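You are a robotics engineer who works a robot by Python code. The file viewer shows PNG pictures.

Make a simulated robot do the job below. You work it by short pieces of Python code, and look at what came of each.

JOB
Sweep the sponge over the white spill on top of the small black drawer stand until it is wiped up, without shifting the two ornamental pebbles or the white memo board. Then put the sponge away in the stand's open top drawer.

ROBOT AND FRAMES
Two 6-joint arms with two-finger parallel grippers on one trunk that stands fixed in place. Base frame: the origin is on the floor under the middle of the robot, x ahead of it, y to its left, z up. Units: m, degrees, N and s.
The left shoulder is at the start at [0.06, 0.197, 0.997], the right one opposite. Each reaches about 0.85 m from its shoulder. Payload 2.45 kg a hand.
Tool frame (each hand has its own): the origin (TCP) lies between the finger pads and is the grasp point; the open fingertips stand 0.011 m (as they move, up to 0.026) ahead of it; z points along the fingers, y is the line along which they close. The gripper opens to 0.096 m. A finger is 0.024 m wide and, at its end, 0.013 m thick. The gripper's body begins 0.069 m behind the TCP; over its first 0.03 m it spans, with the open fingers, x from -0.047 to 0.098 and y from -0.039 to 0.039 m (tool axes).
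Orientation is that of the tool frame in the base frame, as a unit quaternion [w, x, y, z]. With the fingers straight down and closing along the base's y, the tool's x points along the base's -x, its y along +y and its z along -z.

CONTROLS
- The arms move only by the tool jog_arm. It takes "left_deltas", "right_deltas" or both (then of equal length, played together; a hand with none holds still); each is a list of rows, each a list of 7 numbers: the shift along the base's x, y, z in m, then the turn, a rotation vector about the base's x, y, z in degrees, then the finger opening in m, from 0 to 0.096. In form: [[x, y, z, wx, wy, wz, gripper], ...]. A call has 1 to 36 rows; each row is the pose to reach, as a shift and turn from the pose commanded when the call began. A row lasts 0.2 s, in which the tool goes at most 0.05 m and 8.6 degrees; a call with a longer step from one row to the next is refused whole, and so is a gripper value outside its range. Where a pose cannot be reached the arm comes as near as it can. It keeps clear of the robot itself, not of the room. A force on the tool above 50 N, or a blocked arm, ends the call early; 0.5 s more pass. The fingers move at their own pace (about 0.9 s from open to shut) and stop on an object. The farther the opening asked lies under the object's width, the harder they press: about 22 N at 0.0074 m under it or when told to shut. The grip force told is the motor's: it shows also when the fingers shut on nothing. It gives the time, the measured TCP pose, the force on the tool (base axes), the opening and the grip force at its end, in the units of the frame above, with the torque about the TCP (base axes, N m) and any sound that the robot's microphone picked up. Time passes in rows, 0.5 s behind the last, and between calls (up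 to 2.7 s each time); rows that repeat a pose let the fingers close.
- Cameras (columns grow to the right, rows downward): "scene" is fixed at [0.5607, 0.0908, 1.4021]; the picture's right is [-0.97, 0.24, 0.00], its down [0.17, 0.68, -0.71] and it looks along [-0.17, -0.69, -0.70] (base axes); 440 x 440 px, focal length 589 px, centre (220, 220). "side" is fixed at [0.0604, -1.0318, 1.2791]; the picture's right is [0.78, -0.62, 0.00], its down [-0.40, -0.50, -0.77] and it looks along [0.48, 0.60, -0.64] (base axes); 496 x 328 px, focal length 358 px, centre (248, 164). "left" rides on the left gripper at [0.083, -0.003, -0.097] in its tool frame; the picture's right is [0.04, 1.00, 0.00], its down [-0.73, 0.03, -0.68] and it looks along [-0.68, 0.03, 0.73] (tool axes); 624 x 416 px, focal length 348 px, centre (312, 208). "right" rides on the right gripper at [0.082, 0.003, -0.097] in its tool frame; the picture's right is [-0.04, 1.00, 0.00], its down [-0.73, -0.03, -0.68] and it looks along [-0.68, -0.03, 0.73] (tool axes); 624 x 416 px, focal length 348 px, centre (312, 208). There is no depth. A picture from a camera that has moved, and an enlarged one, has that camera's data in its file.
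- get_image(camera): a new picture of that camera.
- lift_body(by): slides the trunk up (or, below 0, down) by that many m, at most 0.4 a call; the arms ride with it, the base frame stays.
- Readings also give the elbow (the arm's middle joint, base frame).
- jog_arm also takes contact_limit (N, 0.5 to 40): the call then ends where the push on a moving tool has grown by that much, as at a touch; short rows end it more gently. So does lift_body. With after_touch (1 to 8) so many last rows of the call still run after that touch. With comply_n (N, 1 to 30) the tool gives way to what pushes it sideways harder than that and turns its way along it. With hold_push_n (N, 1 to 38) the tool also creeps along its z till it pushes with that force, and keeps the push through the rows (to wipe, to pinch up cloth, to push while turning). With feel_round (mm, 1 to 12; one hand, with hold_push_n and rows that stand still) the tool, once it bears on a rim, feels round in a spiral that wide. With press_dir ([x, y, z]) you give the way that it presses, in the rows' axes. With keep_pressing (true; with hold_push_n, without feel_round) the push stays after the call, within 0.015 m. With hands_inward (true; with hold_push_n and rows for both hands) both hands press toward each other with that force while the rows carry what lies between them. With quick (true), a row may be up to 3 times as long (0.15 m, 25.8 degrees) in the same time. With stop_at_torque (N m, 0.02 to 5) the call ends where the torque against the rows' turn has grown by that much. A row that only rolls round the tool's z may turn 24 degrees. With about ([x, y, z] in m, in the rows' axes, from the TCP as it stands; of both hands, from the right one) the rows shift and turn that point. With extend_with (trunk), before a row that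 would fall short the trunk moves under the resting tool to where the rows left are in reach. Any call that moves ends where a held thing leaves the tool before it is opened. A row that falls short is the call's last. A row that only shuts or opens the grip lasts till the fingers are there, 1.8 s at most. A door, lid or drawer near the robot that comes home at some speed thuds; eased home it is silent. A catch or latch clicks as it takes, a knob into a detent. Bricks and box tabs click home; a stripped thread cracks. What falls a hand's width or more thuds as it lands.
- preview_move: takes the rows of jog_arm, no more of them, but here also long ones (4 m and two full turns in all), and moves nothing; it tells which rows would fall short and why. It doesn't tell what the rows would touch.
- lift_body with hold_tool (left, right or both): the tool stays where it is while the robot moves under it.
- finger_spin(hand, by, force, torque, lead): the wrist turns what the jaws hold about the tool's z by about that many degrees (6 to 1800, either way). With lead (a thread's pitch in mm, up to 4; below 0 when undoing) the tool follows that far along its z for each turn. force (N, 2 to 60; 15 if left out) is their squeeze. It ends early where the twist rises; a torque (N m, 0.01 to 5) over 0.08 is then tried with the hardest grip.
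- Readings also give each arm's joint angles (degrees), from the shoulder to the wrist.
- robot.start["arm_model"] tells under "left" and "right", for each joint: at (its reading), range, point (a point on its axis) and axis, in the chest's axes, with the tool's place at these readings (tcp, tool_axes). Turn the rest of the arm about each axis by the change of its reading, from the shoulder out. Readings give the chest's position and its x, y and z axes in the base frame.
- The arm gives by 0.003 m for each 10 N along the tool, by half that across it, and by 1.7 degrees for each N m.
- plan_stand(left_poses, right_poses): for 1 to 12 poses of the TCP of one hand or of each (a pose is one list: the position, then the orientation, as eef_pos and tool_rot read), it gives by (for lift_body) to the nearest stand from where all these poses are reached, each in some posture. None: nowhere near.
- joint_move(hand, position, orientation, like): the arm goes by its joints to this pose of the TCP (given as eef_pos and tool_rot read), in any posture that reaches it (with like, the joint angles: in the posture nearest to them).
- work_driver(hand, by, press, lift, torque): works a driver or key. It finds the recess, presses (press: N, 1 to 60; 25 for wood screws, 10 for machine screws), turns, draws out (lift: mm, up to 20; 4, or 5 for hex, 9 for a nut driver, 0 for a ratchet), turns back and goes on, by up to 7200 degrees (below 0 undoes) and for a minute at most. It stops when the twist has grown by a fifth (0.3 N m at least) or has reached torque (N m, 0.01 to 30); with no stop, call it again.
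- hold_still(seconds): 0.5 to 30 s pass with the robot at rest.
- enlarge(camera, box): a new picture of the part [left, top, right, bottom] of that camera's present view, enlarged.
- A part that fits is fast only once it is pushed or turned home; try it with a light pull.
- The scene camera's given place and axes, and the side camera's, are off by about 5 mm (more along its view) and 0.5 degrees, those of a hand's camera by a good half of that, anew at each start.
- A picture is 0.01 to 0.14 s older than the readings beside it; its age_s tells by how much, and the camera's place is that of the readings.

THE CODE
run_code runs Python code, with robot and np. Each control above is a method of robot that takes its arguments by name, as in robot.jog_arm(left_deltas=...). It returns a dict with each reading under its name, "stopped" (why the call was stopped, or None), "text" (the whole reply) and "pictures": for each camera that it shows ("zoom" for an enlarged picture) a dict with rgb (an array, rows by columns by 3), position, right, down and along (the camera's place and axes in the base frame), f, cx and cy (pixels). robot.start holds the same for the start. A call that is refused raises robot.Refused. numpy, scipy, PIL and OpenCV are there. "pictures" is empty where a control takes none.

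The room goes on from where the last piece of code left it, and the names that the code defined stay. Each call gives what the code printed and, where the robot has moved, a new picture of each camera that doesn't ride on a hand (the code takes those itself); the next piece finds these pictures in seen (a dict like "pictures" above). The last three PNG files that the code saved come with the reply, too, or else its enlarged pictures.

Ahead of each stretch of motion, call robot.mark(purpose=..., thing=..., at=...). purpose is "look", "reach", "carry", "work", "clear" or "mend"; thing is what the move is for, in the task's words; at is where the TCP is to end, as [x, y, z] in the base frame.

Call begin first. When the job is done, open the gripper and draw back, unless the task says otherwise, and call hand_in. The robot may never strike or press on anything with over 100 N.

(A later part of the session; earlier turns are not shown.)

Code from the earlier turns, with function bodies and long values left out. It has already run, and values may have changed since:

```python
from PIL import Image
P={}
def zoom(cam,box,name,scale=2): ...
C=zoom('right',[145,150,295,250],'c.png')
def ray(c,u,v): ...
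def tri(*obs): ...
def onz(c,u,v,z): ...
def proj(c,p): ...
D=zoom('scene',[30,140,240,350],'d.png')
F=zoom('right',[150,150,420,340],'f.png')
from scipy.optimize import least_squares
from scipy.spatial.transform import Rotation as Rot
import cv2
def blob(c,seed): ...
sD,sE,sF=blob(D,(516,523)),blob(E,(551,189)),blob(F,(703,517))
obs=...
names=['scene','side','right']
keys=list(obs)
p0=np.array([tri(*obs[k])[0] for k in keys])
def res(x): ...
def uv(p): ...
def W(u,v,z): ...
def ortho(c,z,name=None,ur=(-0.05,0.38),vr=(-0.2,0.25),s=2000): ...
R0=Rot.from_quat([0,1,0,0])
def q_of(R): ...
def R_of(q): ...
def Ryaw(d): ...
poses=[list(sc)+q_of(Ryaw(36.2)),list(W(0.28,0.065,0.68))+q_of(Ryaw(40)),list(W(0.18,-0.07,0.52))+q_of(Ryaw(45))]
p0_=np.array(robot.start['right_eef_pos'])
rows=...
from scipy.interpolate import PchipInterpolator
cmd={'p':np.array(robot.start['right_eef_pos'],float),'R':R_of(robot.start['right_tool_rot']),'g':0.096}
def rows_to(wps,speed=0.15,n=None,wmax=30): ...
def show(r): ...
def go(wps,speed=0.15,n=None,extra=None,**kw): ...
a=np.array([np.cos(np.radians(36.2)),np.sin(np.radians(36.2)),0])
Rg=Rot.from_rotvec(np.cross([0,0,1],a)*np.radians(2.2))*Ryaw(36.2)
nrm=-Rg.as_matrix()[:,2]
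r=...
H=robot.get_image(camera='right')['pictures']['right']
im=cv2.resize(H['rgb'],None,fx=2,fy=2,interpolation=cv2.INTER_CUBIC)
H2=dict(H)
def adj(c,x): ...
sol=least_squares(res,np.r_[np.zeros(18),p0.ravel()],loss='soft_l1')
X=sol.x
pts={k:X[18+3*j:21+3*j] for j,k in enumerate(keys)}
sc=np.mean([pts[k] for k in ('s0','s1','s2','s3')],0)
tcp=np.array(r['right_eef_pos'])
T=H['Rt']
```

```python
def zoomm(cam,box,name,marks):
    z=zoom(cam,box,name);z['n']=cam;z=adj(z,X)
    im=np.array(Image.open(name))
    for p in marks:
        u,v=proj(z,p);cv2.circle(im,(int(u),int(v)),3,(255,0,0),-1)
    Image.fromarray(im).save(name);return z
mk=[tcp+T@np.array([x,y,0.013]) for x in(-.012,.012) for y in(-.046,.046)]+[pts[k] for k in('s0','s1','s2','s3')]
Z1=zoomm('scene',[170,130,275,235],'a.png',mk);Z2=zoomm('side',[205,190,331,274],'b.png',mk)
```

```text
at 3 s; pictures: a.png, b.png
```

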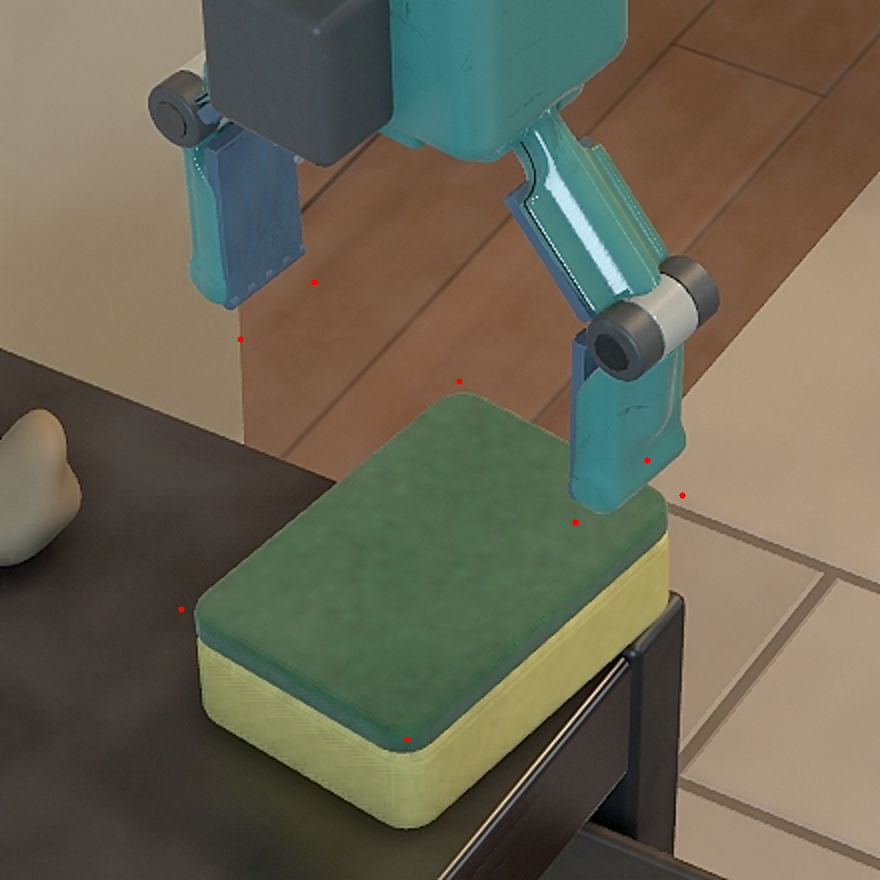

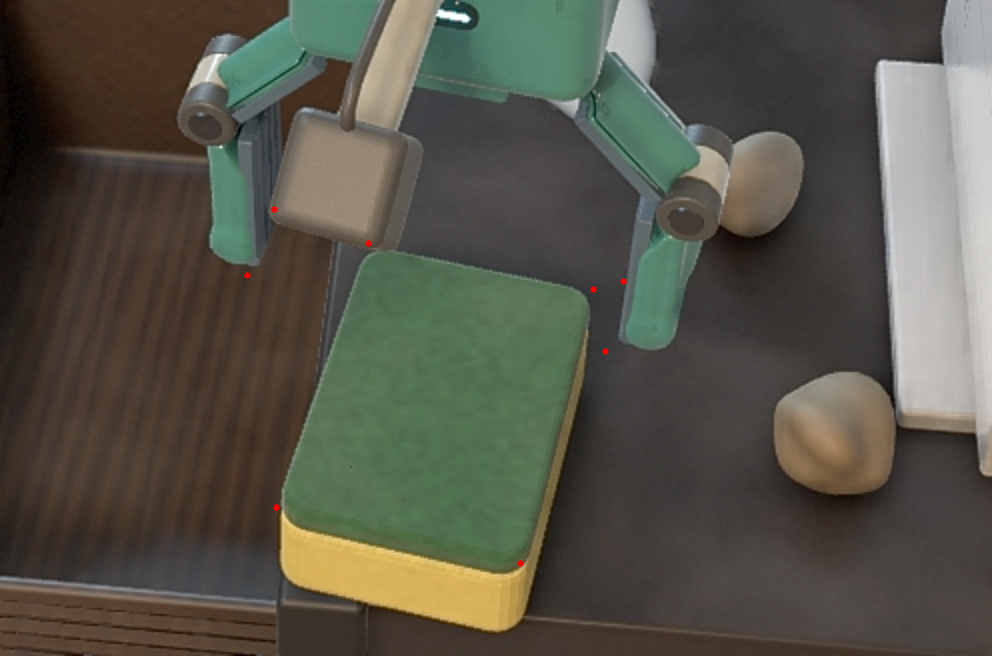

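```python
Ha=adj(H2,X)
for o in ([(Z1,303,255),(Z2,622,341),(Ha,350,313)],[(Z1,231,309),(Ha,386,414)],[(Z2,258,265),(Ha,877,295)],[(Z1,570,496),(Ha,851,395)]):
    p,e=tri(*o);print(p,e,(T.T@(p-tcp)).round(4))
```

```text
[ 0.3926 -0.7334  0.7377] [0.0002, 0.0002, 0.0001] [ 0.0124 -0.0496  0.0075]
[ 0.4115 -0.7191  0.738 ] [0.0001, 0.0001] [-0.0113 -0.0491  0.0063]
[ 0.3362 -0.6606  0.7417] [0.0004, 0.0004] [0.0158 0.0424 0.0034]
[ 0.3567 -0.6439  0.7366] [0.0002, 0.0002] [-0.0108  0.044   0.0075]
at 3 s; pictures: none, as the robot has not moved
```

```python
pg=cmd['p']+T@np.array([-0.002,0,0.0625])
robot.mark(purpose='reach',thing='sponge',at=[float(x) for x in pg])
r=go([(pg,Rg,0.084)],speed=0.08,extra=0.053)
H=robot.get_image(camera='right')['pictures']['right'];Image.fromarray(H['rgb']).resize((1248,832)).save('h.png')
Z1=zoomm('scene',[170,140,275,245],'a.png',[]);Z2=zoomm('side',[205,200,331,284],'b.png',[])
```

```text
{'stopped': None, 'time_s': 5.2, 'right_eef_pos': [0.3759, -0.687, 0.6834], 'right_tool_rot': [-0.019, -0.309, 0.951, -0.006], 'right_ft_force': [-0.1, -0.3, 2.2], 'right_ft_torque': [-0.01, -0.01, 0.01], 'right_width': 0.0551, 'right_grip_force': 4.9, 'right_joint angles': [56.6, 58.1, 0.0, 52.4, -16.5, 53.5, -84.4], 'right_elbow': [0.2291, -0.4855, 1.0483], "right joints allow a turn about the tool's z of": [250.0, -80.0]}
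['time_s: 5.2', 'trunk travel left (down, up): [-0.472, 0.118]']
at 5 s; pictures: scene, side, h.png, a.png, b.png
```

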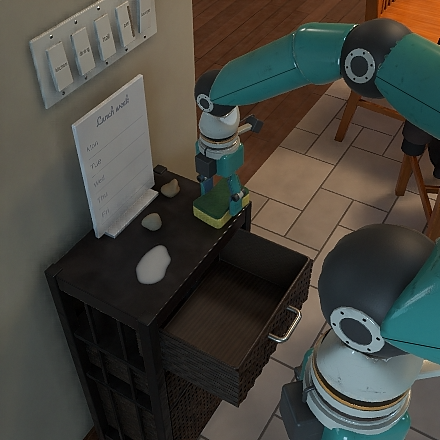

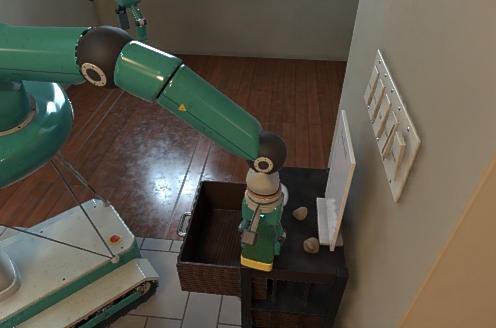

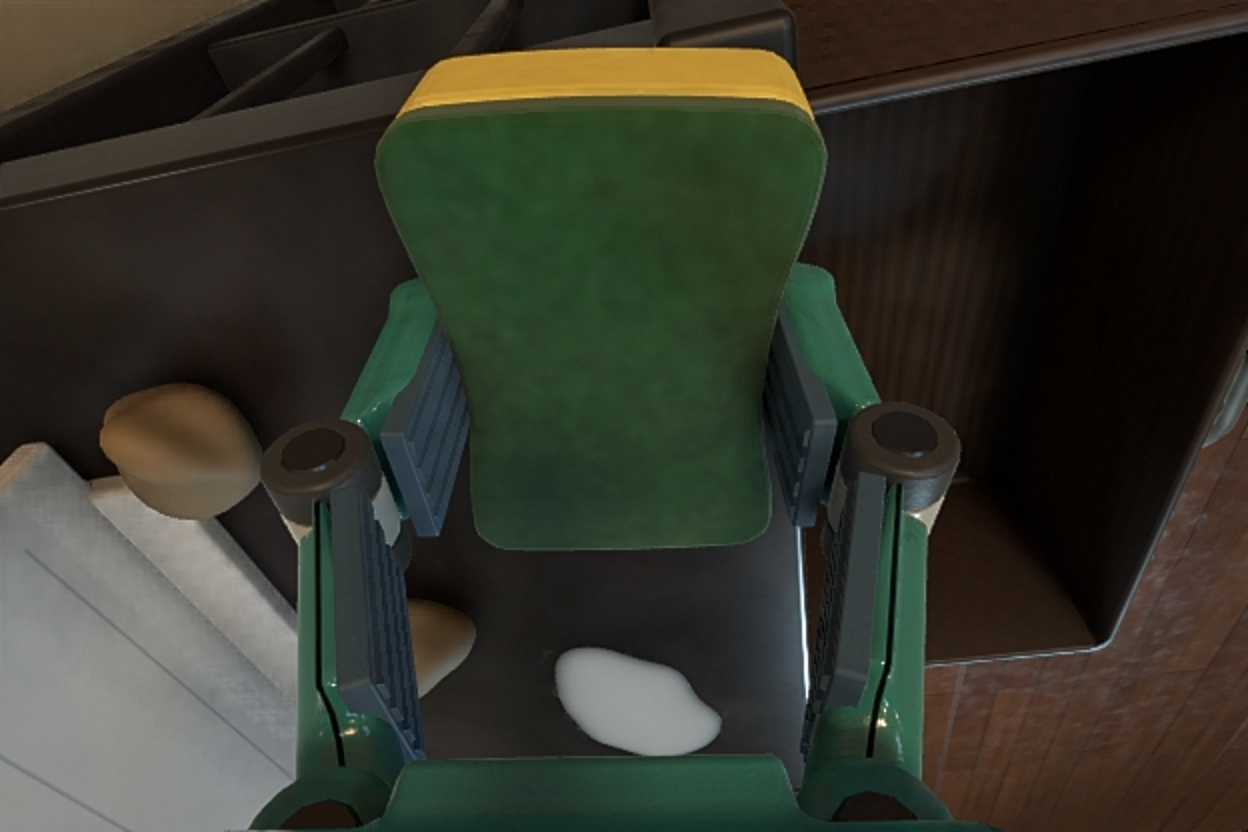

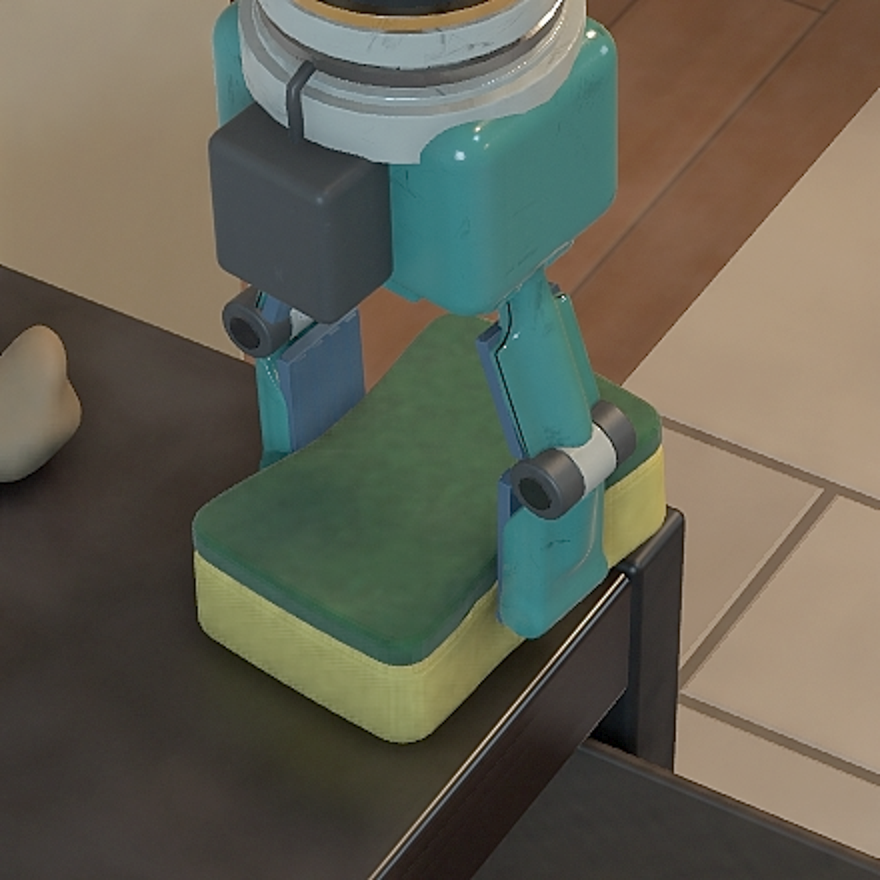

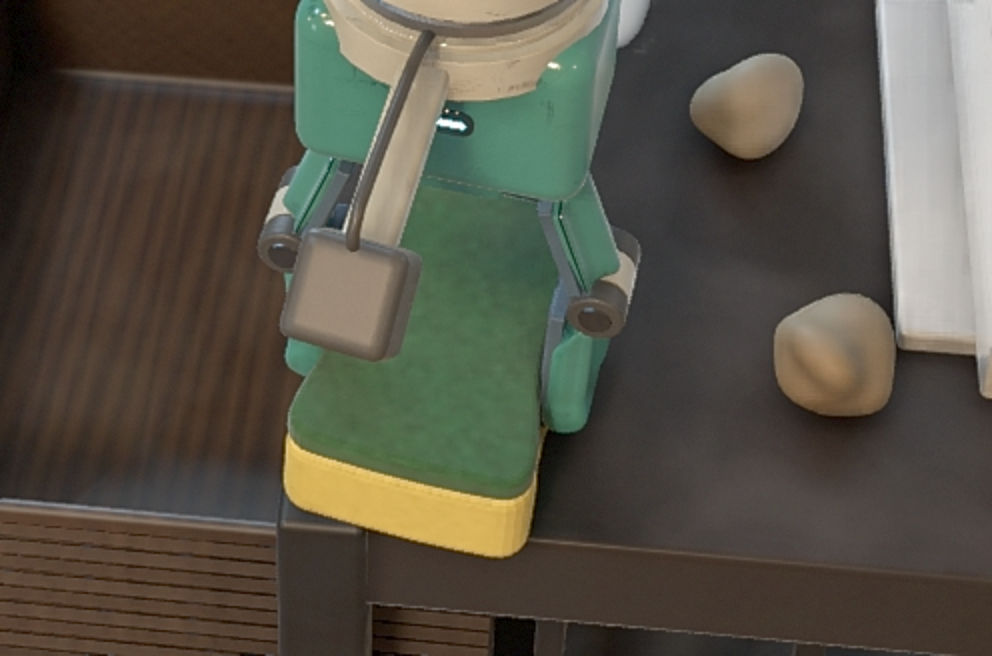

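```python
Rw=Ryaw(37)
ps=W(0.130,0.047,0.690)
robot.mark(purpose='carry',thing='sponge',at=[float(x) for x in ps])
g=0.045
cmd['g']=g
rows=[[0,0,0,0,0,0,g]]+rows_to([(cmd['p']+[0.002,0.002,0.018],Rg,g),(W(0.10,0.044,0.704),Rw,g),(ps,Rw,g)],speed=0.09)
r=robot.jog_arm(right_deltas=rows);show(r);cmd['p']=ps;cmd['R']=Rw
H=robot.get_image(camera='right')['pictures']['right'];Image.fromarray(H['rgb']).resize((1248,832)).save('h.png')
Z1=zoomm('scene',[125,170,245,290],'a.png',[]);Z2=zoomm('side',[215,170,341,254],'b.png',[])
```

```text
{'stopped': None, 'time_s': 8.2, 'right_eef_pos': [0.4379, -0.6351, 0.6893], 'right_tool_rot': [-0.002, -0.317, 0.949, -0.001], 'right_ft_force': [-1.0, -1.2, -0.7], 'right_ft_torque': [-0.01, 0.01, 0.0], 'right_width': 0.0467, 'right_grip_force': 5.8, 'right_joint angles': [49.3, 57.9, 0.0, 54.8, -16.5, 52.9, -78.0], 'right_elbow': [0.258, -0.4624, 1.0576], "right joints allow a turn about the tool's z of": [250.0, -90.0]}
['time_s: 8.2', 'trunk travel left (down, up): [-0.472, 0.118]']
at 8 s; pictures: scene, side, h.png, a.png, b.png
```

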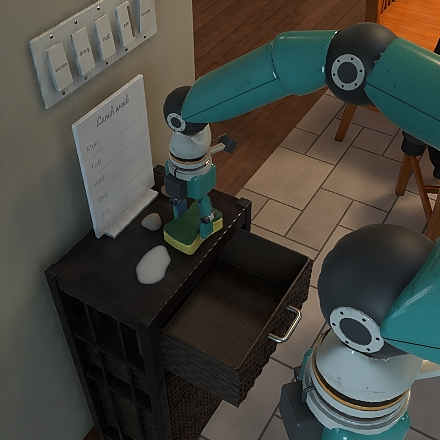

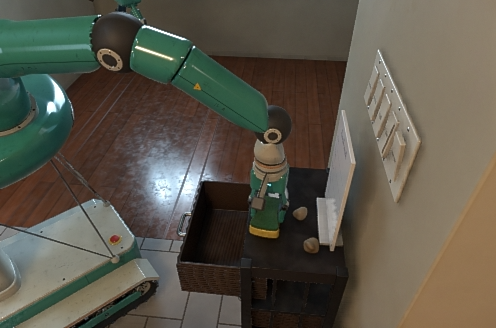

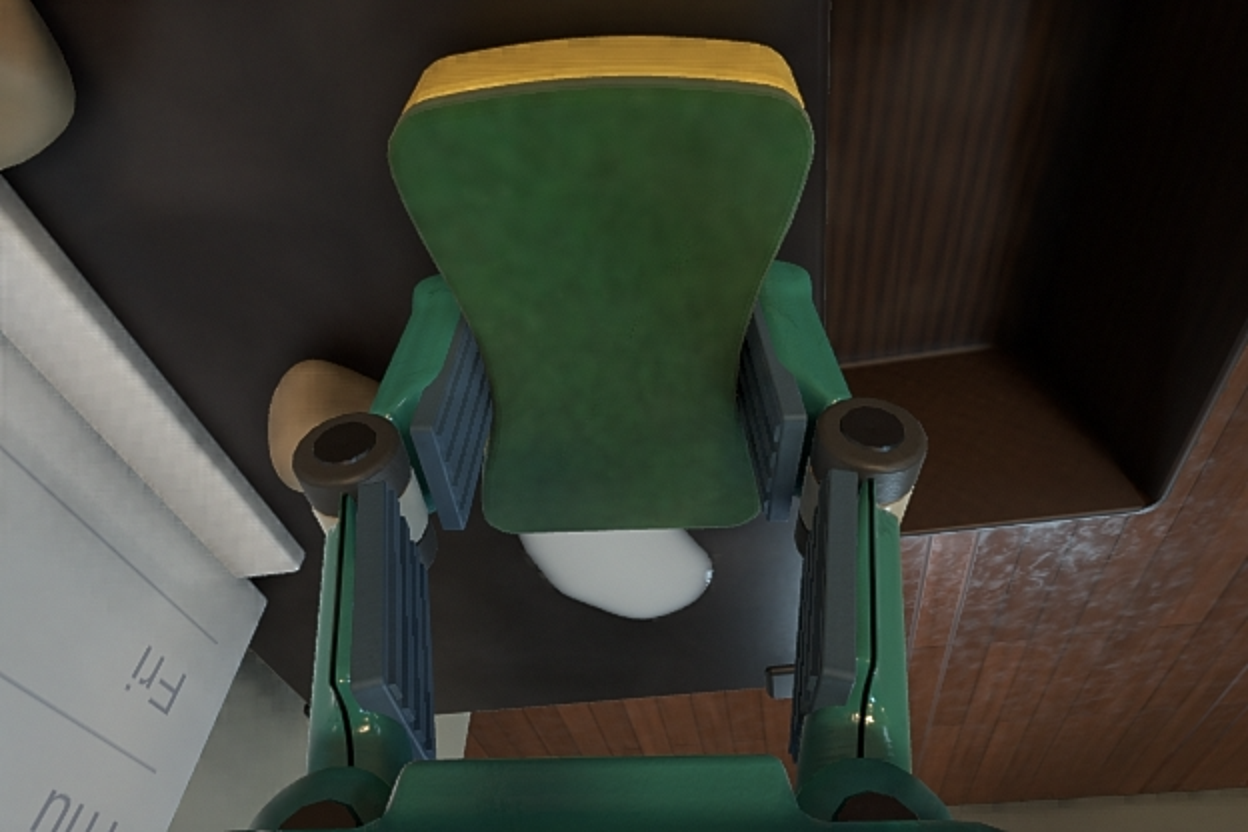

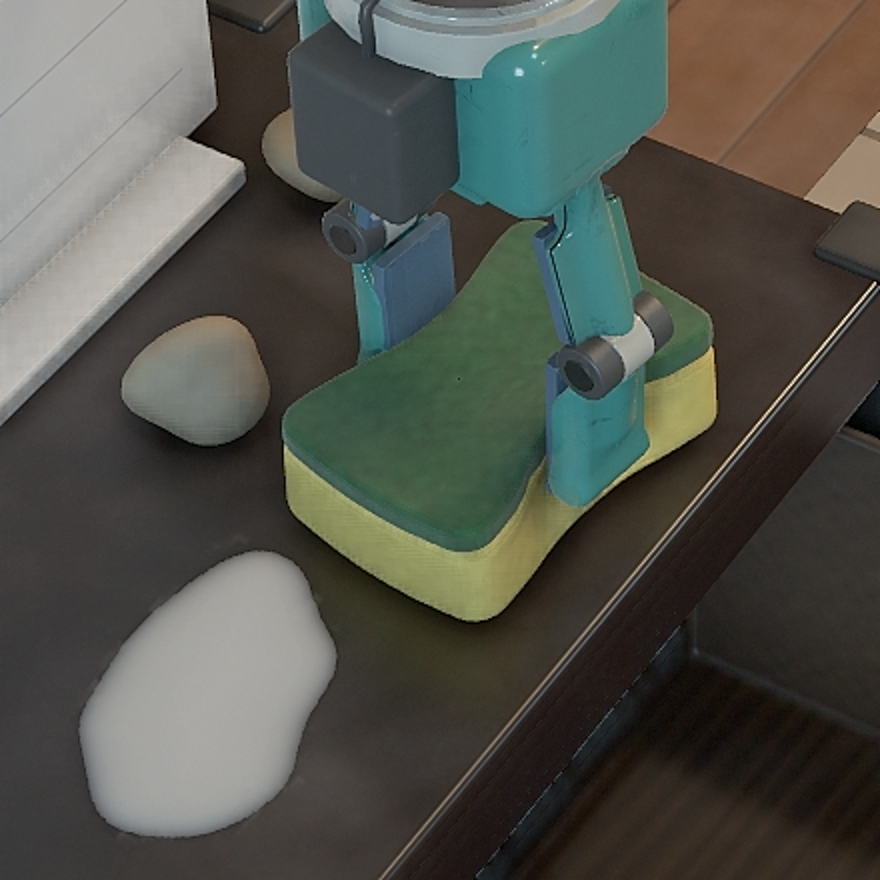

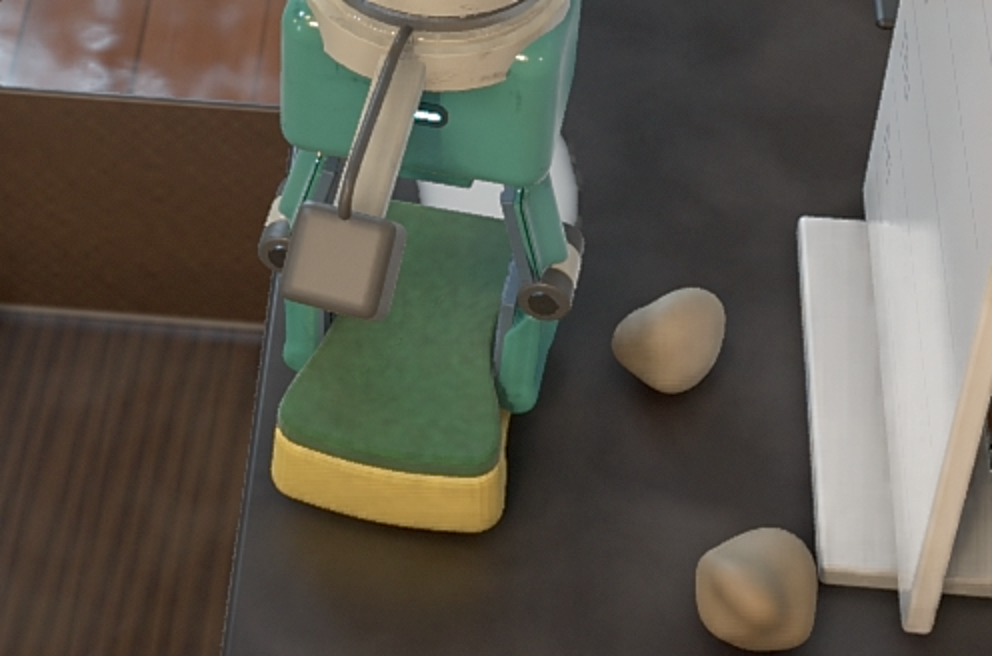

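```python
def hand(r,H):
    h=dict(H);h['n']='right';h['Rt']=R_of(r['right_tool_rot']).as_matrix()
    for k in('f','cx','cy'):h[k]=H[k]*2
    return adj(h,X)
Ha=hand(r,H);T=R_of(r['right_tool_rot']).as_matrix();tcp=np.array(r['right_eef_pos'])
for nme,o in {'s0':[(Z1,725,322),(Z2,272,425),(Ha,825,92)],'s3':[(Z1,522,210),(Z2,502,465),(Ha,372,108)],'s1':[(Z1,478,545),(Ha,760,524)],'s2':[(Z1,270,420),(Ha,483,533)],
 'tipR':[(Z1,650,445),(Z2,285,362),(Ha,808,272)]}.items():
    p,e=tri(*o);print(nme,p,e,uv(p).round(4),(T.T@(p-tcp)).round(4))
```

```text
s0 [ 0.3825 -0.6408  0.6871] [0.0006, 0.0004, 0.0009] [0.0865 0.011  0.6871] [0.0477 0.0287 0.0024]
s3 [ 0.4209 -0.6912  0.6874] [0.0011, 0.0012, 0.0022] [0.0778 0.0738 0.6874] [ 0.0473 -0.0346  0.0021]
s1 [ 0.4562 -0.5844  0.6864] [0.0005, 0.0005] [0.1785 0.0235 0.6864] [-0.0451  0.0295  0.0027]
s2 [ 0.495  -0.6352  0.6871] [0.0, 0.0] [0.1698 0.0869 0.6871] [-0.0456 -0.0344  0.002 ]
tipR [ 0.4073 -0.6162  0.675 ] [0.0004, 0.0003, 0.0006] [0.1214 0.0113 0.675 ] [0.013  0.0335 0.0143]
at 8 s; pictures: none, as the robot has not moved
```

```python
spillpoly=np.array([uv(onz(adj(D,X),u,v,0.6526))[:2] for u,v in sD[1]])
gu,gv=np.meshgrid(np.arange(0.17,0.28,0.002),np.arange(0.03,0.105,0.002))
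cells=np.array([(u,v) for u,v in zip(gu.ravel(),gv.ravel()) if cv2.pointPolygonTest((spillpoly*1000).astype(np.float32),(u*1000,v*1000),False)>=0])
def check(path,yaw=37,cells=cells):
    th=np.radians(45.2-yaw);M=np.array([[np.cos(th),np.sin(th)],[-np.sin(th),np.cos(th)]])
    path=np.array(path);t=np.r_[0,np.cumsum(np.linalg.norm(np.diff(path,axis=0),axis=1))]
    pp=PchipInterpolator(t,path)(np.arange(0,t[-1],0.001))+[-0.001,0.0025]
    cov=np.zeros(len(cells));cl=1;cp=1
    box=lambda q,h:np.linalg.norm(np.maximum(np.abs(q)-h,0))
    for c in pp:
        q=(cells-c)@M.T;cov+=(np.abs(q)<[0.045,0.026]).all(1)
        q=M@(np.array([0.1506,0.123])-c);cl=min(cl,box(q,np.array([0.039,0.024]))-0.008-0.02,box(q,np.array([0.012,0.037]))-0.02)
        cp=min(cp,box(M@(np.array([0.31,0.024])-c),np.array([0.039,0.024]))-0.008)
    print('pebble',round(cl,4),'post',round(cp,4),'slide mm',np.percentile(cov,[0,2,10,50]))
path=[(0.13,0.047),(0.17,0.053),(0.20,0.064),(0.225,0.072),(0.262,0.072),(0.272,0.064),(0.255,0.056),(0.20,0.054),(0.13,0.047)]
check(path)
```

```text
pebble 0.0099 post 0.0112 slide mm [ 44.    56.22  81.1  154.  ]
at 8 s; pictures: none, as the robot has not moved
```

```python
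path=[(0.13,0.047),(0.17,0.050),(0.20,0.061),(0.227,0.072),(0.262,0.072),(0.272,0.064),(0.255,0.056),(0.20,0.053),(0.125,0.046)]
check(path)
robot.mark(purpose='work',thing='white spill',at=[float(x) for x in W(*path[-1],0.684)])
rows=rows_to([(W(u,v,0.690),Rw,g) for u,v in path[1:]],n=30)
rows=[[0,0,-0.003,0,0,0,g],[0,0,-0.004,0,0,0,g]]+[r_[:2]+[-0.004]+r_[3:] for r_ in rows]
r=robot.jog_arm(right_deltas=rows,hold_push_n=4);show(r);cmd['p']=np.array(r['right_eef_pos'])
H=robot.get_image(camera='right')['pictures']['right'];Image.fromarray(H['rgb']).resize((1248,832)).save('h.png')
Z1=zoomm('scene',[105,170,245,310],'a.png',[]);Z2=zoomm('side',[215,170,341,254],'b.png',[])
```

```text
pebble 0.0117 post 0.0113 slide mm [ 32.  45.  75. 153.]
{'stopped': None, 'time_s': 15.0, 'right_eef_pos': [0.4343, -0.6373, 0.6818], 'right_tool_rot': [0.0, -0.317, 0.948, -0.002], 'right_ft_force': [2.2, 1.2, 4.8], 'right_ft_torque': [0.06, -0.02, 0.01], 'right_width': 0.0475, 'right_grip_force': 7.5, 'right_joint angles': [49.9, 58.9, 0.0, 54.1, -16.1, 52.3, -78.7], 'right_elbow': [0.2559, -0.4642, 1.0519], "right joints allow a turn about the tool's z of": [250.0, -90.0]}
['time_s: 15.0', 'trunk travel left (down, up): [-0.472, 0.118]']
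at 15 s; pictures: scene, side, h.png, a.png, b.png
```

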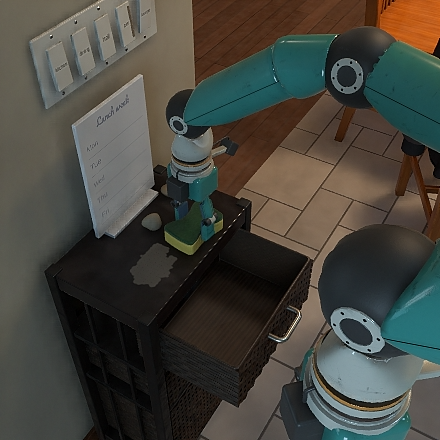

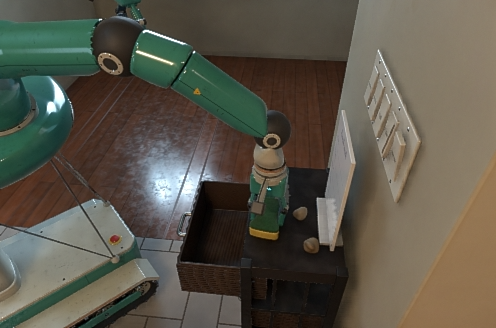

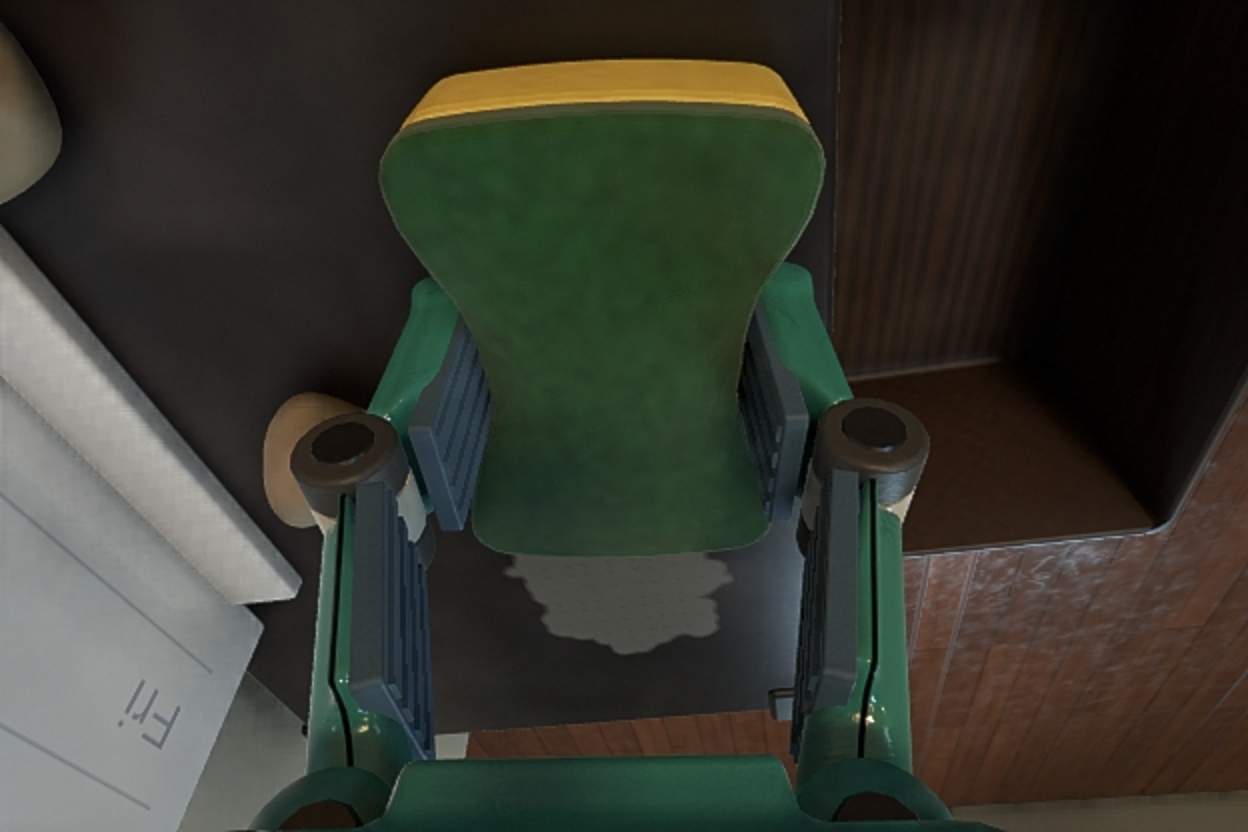

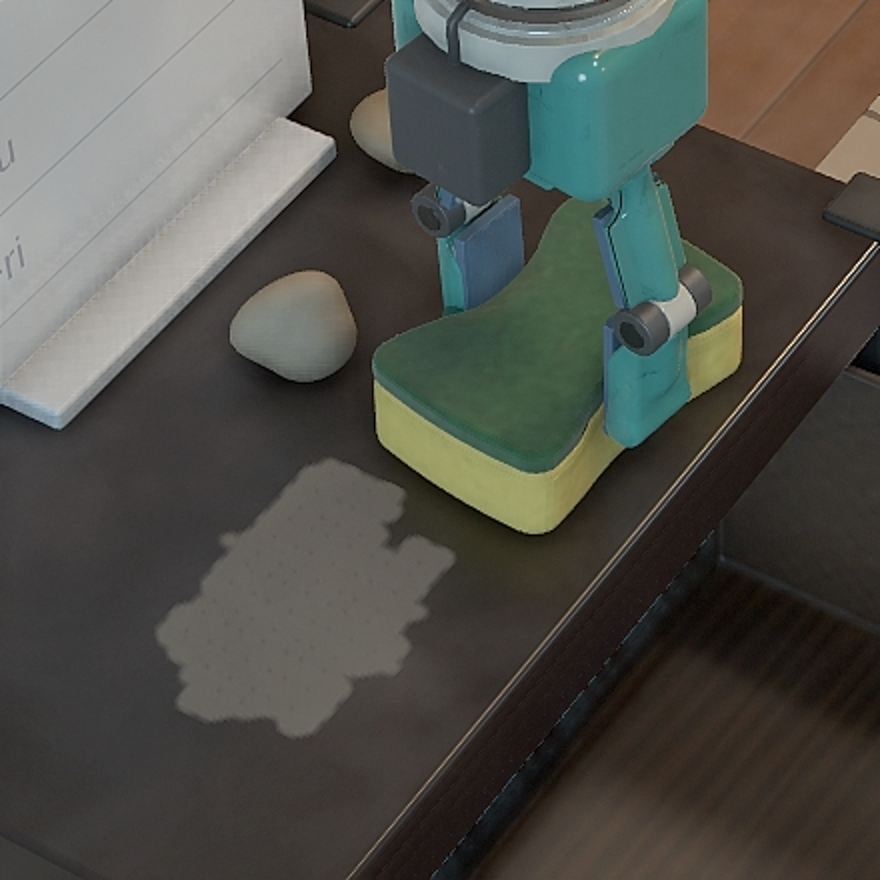

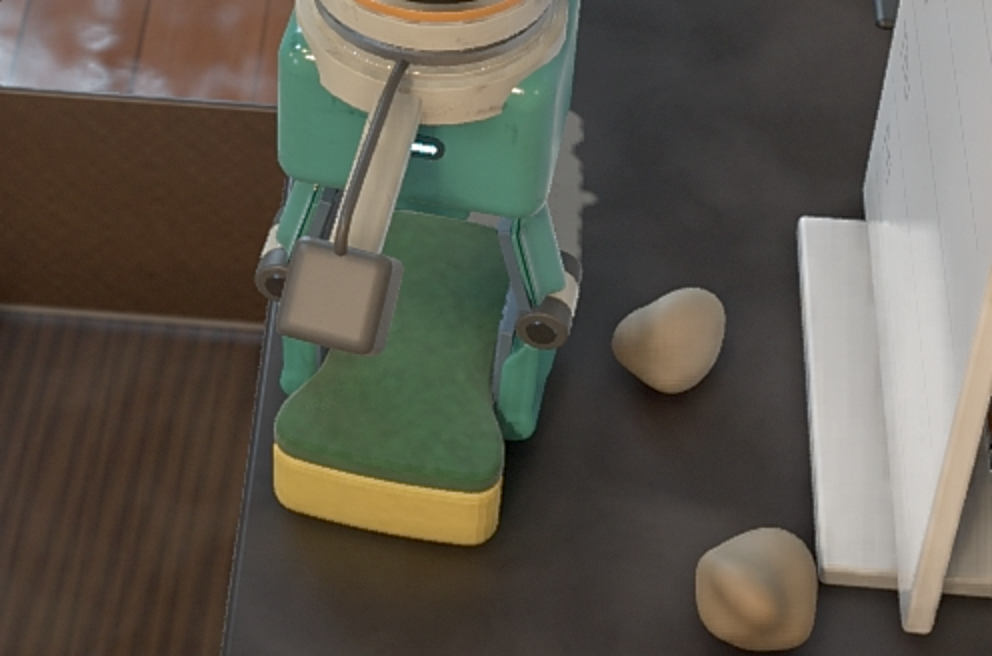

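```python
ortho(Z1,0.6525,'o1.png',ur=(0.08,0.34),vr=(-0.01,0.17),s=4000)
def film(Z,seed,th=None):
    gimg=cv2.GaussianBlur(Z['rgb'].astype(np.float32).mean(2),(0,0),2)
    print(gimg[seed[1],seed[0]],gimg[800,200],gimg[560,100])
    th=th or (gimg[seed[1],seed[0]]+gimg[800,200])/2+3
    n,l=cv2.connectedComponents((gimg>th).astype(np.uint8));ys,xs=np.nonzero(l==l[seed[1],seed[0]])
    return np.array([uv(onz(Z,x,y,0.6525))[:2] for x,y in zip(xs[::23],ys[::23])])
c1=film(Z1,(300,600));print(c1.min(0),c1.max(0),len(c1))
Zfilm1=Z1
```

```text
66.432045 30.632633 32.41309
[0.17859741 0.03286521] [0.27216176 0.09983504] 2062
at 15 s; pictures: o1.png
```

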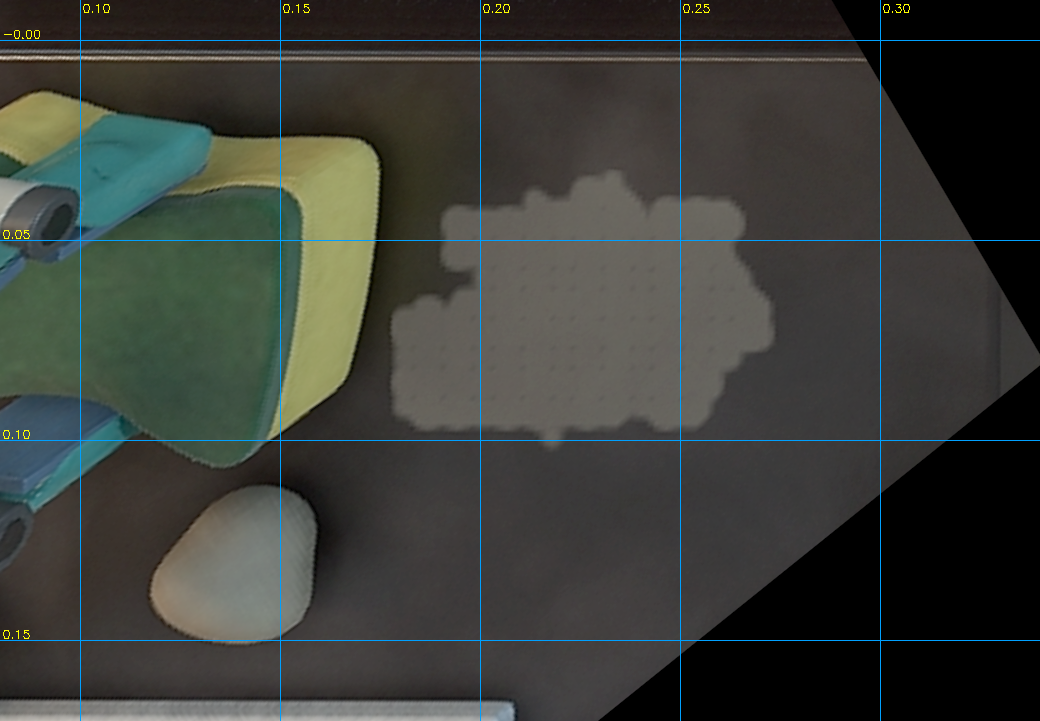

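```python
def check2(path,cells):
    path=np.array(path);t=np.r_[0,np.cumsum(np.linalg.norm(np.diff(path[:,:2],axis=0),axis=1))]
    pp=PchipInterpolator(t,path)(np.arange(0,t[-1],0.001))+[-0.0,0.0025,0]
    cov=np.zeros(len(cells));cl=1;cp=1
    box=lambda q,h:np.linalg.norm(np.maximum(np.abs(q)-h,0))
    for u,v,y in pp:
        c=np.array([u,v]);th=np.radians(y);M=np.array([[np.cos(th),np.sin(th)],[-np.sin(th),np.cos(th)]])
        q=(cells-c)@M.T;cov+=(np.abs(q)<[0.045,0.028]).all(1)
        q=M@(np.array([0.150,0.124])-c);cl=min(cl,box(q,np.array([0.039,0.024]))-0.008-0.019,box(q,np.array([0.012,0.037]))-0.019)
        cp=min(cp,box(M@(np.array([0.31,0.024])-c),np.array([0.039,0.024]))-0.008)
    print('len',t[-1].round(3),'pebble',round(cl,4),'post',round(cp,4),'slide mm',np.percentile(cov,[0,2,10,50]),cells[np.argsort(cov)[:3]].round(3))
loop=[(0.168,0.054,25),(0.195,0.070,25),(0.225,0.080,16),(0.260,0.078,8),(0.272,0.066,6),(0.252,0.054,6),(0.205,0.051,12)]
path=[(0.125,0.046,8.2),(0.145,0.047,18)]+loop+[(0.155,0.049,22)]+loop+[(0.16,0.048,14),(0.120,0.045,10)]
check2(path,c1)
```

```text
len 0.564 pebble 0.0099 post 0.0093 slide mm [115.   138.44 170.   248.  ] [[0.179 0.093]
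 [0.185 0.097]
 [0.184 0.096]]
at 15 s; pictures: none, as the robot has not moved
```

```python
def wipe(path,n=36,push=5):
    z=cmd['p'][2]
    wps=[(W(u,v,z),Ryaw(45.2-y),g) for u,v,y in path[1:]]
    robot.mark(purpose='work',thing='white spill',at=[float(x) for x in wps[-1][0]])
    rows=rows_to(wps,n=n,speed=0.08,wmax=60)
    dd=np.diff(np.array(rows),axis=0);print('step',np.linalg.norm(dd[:,:3],axis=1).max(),np.abs(dd[:,5]).max())
    r=robot.jog_arm(right_deltas=rows,hold_push_n=push);show(r);cmd['p']=np.array(r['right_eef_pos']);cmd['R']=wps[-1][1]
    return r
r=wipe(path)
H=robot.get_image(camera='right')['pictures']['right'];Image.fromarray(H['rgb']).resize((1248,832)).save('h.png')
Z1=zoomm('scene',[105,170,245,310],'a.png',[]);ortho(Z1,0.6525,'o1.png',ur=(0.08,0.34),vr=(-0.01,0.17),s=4000);
```

```text
step 0.025404486579242058 6.270606909679328
{'stopped': None, 'time_s': 20.1, 'right_eef_pos': [0.5481, -0.5724, 0.6808], 'right_tool_rot': [-0.002, -0.305, 0.952, -0.002], 'right_ft_force': [-1.3, -1.5, 4.7], 'right_ft_torque': [-0.07, 0.03, 0.03], 'right_width': 0.0475, 'right_grip_force': 7.1, 'right_joint angles': [38.2, 79.8, 0.0, 14.0, -16.4, 74.1, -71.0], 'right_elbow': [0.3254, -0.4015, 0.9485], 'right hand out of reach, approached as far as the arm can': 'row 24 (row 24: the arm is stretched; short by 0.018 m and 3.0 degrees)', "right joints allow a turn about the tool's z of": [240.0, -100.0]}
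['time_s: 20.1', 'trunk travel left (down, up): [-0.472, 0.118]']
at 20 s; pictures: scene, side, h.png, a.png, o1.png
```

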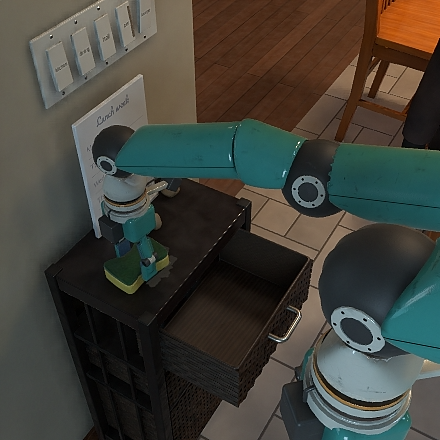

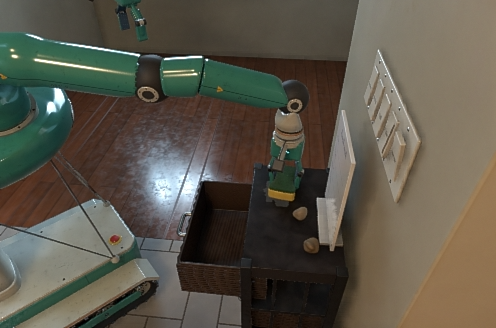

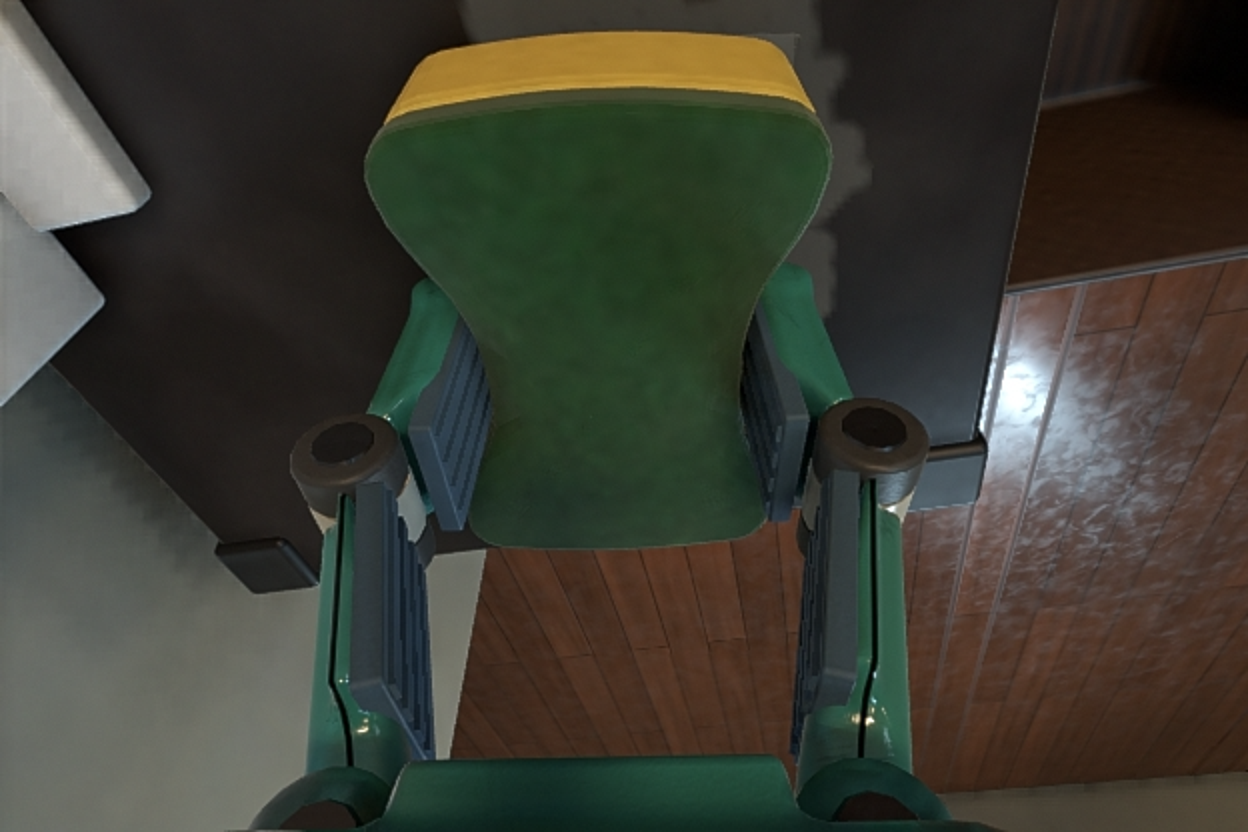

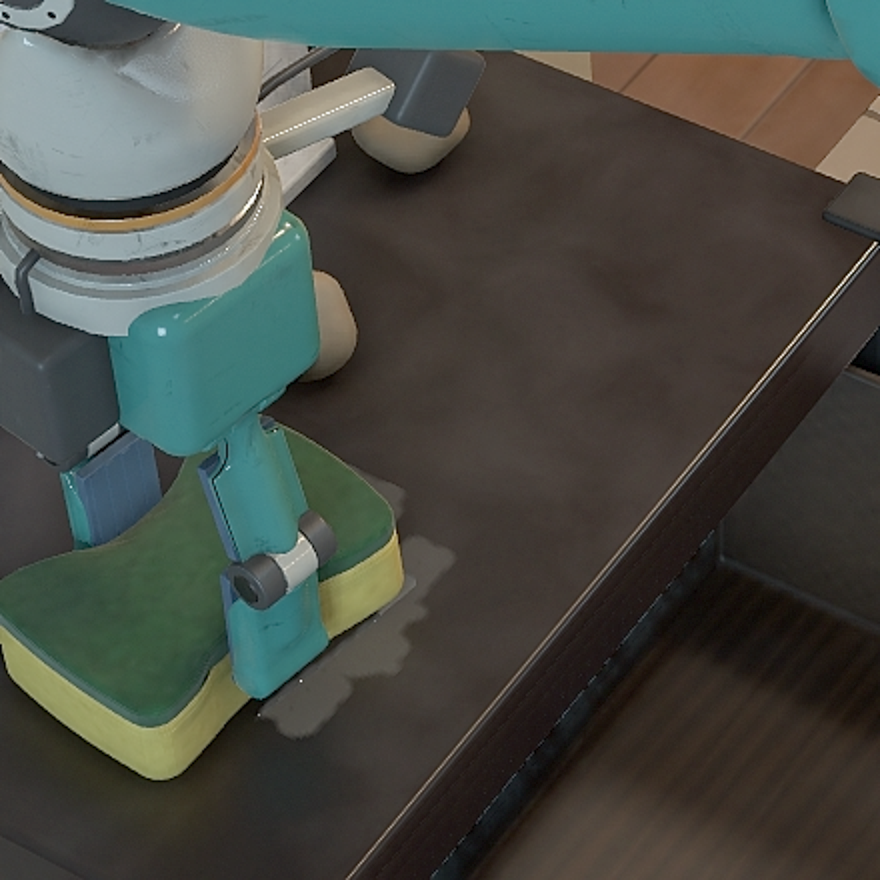

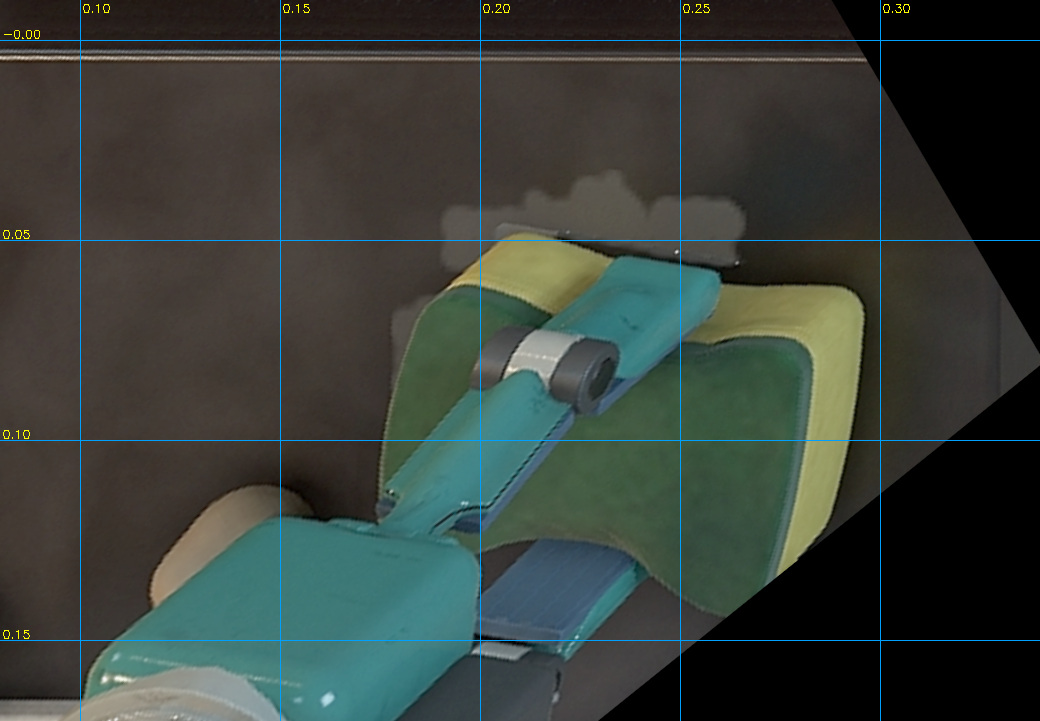

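```python
cmd['R']=Ryaw(2*np.degrees(np.arctan2(0.305,0.952)));print(uv(cmd['p']))
u0,v0,_=uv(cmd['p'])
loop=[(0.168,0.054,25),(0.195,0.069,25),(0.222,0.075,16),(0.250,0.071,8),(0.262,0.061,6),(0.245,0.053,6),(0.205,0.051,12)]
path=[(u0,v0,9.6),(0.262,0.064,7),(0.245,0.053,6),(0.205,0.051,12),(0.155,0.049,22)]+loop+[(0.16,0.048,14),(0.120,0.045,10)]
check2(path,c1)
rows=rows_to([(W(u,v,cmd['p'][2]),Ryaw(45.2-y),g) for u,v,y in path[1:]],n=30,speed=0.08,wmax=60)
print(robot.preview_move(right_deltas=rows)['text'])
```

```text
[0.25176851 0.08024946 0.6808    ]
len 0.39 pebble 0.0104 post 0.0111 slide mm [ 31.  74.  92. 194.] [[0.185 0.097]
 [0.184 0.096]
 [0.184 0.096]]
every row is in reach
at 20 s; pictures: scene, side
```

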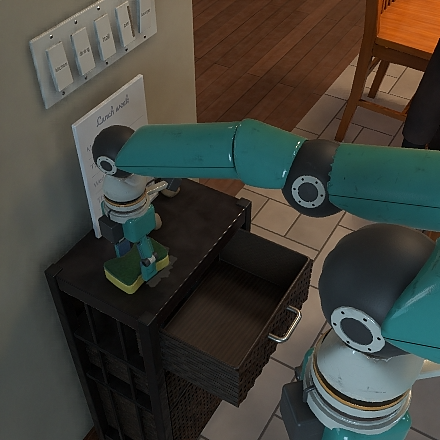

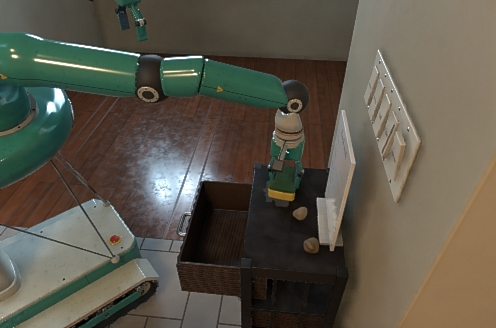

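```python
r=wipe(path,n=30);print(uv(cmd['p']))
H=robot.get_image(camera='right')['pictures']['right'];Image.fromarray(H['rgb']).resize((1248,832)).save('h.png')
Z1=zoomm('scene',[105,170,245,310],'a.png',[]);ortho(Z1,0.6525,'o1.png',ur=(0.08,0.34),vr=(-0.01,0.17),s=4000);
```

```text
step 0.018642884565958393 6.049648670808427
{'stopped': None, 'time_s': 20.9, 'right_eef_pos': [0.5513, -0.5676, 0.6802], 'right_tool_rot': [-0.001, -0.313, 0.95, -0.003], 'right_ft_force': [-1.3, -3.1, 4.4], 'right_ft_torque': [-0.09, 0.03, 0.01], 'right_width': 0.0475, 'right_grip_force': 7.3, 'right_joint angles': [37.7, 85.5, 0.0, 2.1, -16.4, 80.0, -73.1], 'right_elbow': [0.3285, -0.3876, 0.9175], 'right hand out of reach, approached as far as the arm can': 'row 1 (row 1: joint 3 at its end (1 is at the shoulder); short by 0.001 m and 0.0 degrees)', "right joints allow a turn about the tool's z of": [240.0, -90.0]}
['time_s: 20.9', 'trunk travel left (down, up): [-0.472, 0.118]']
[0.2574288 0.0791354 0.6802   ]
at 21 s; pictures: scene, side, h.png, a.png, o1.png
```

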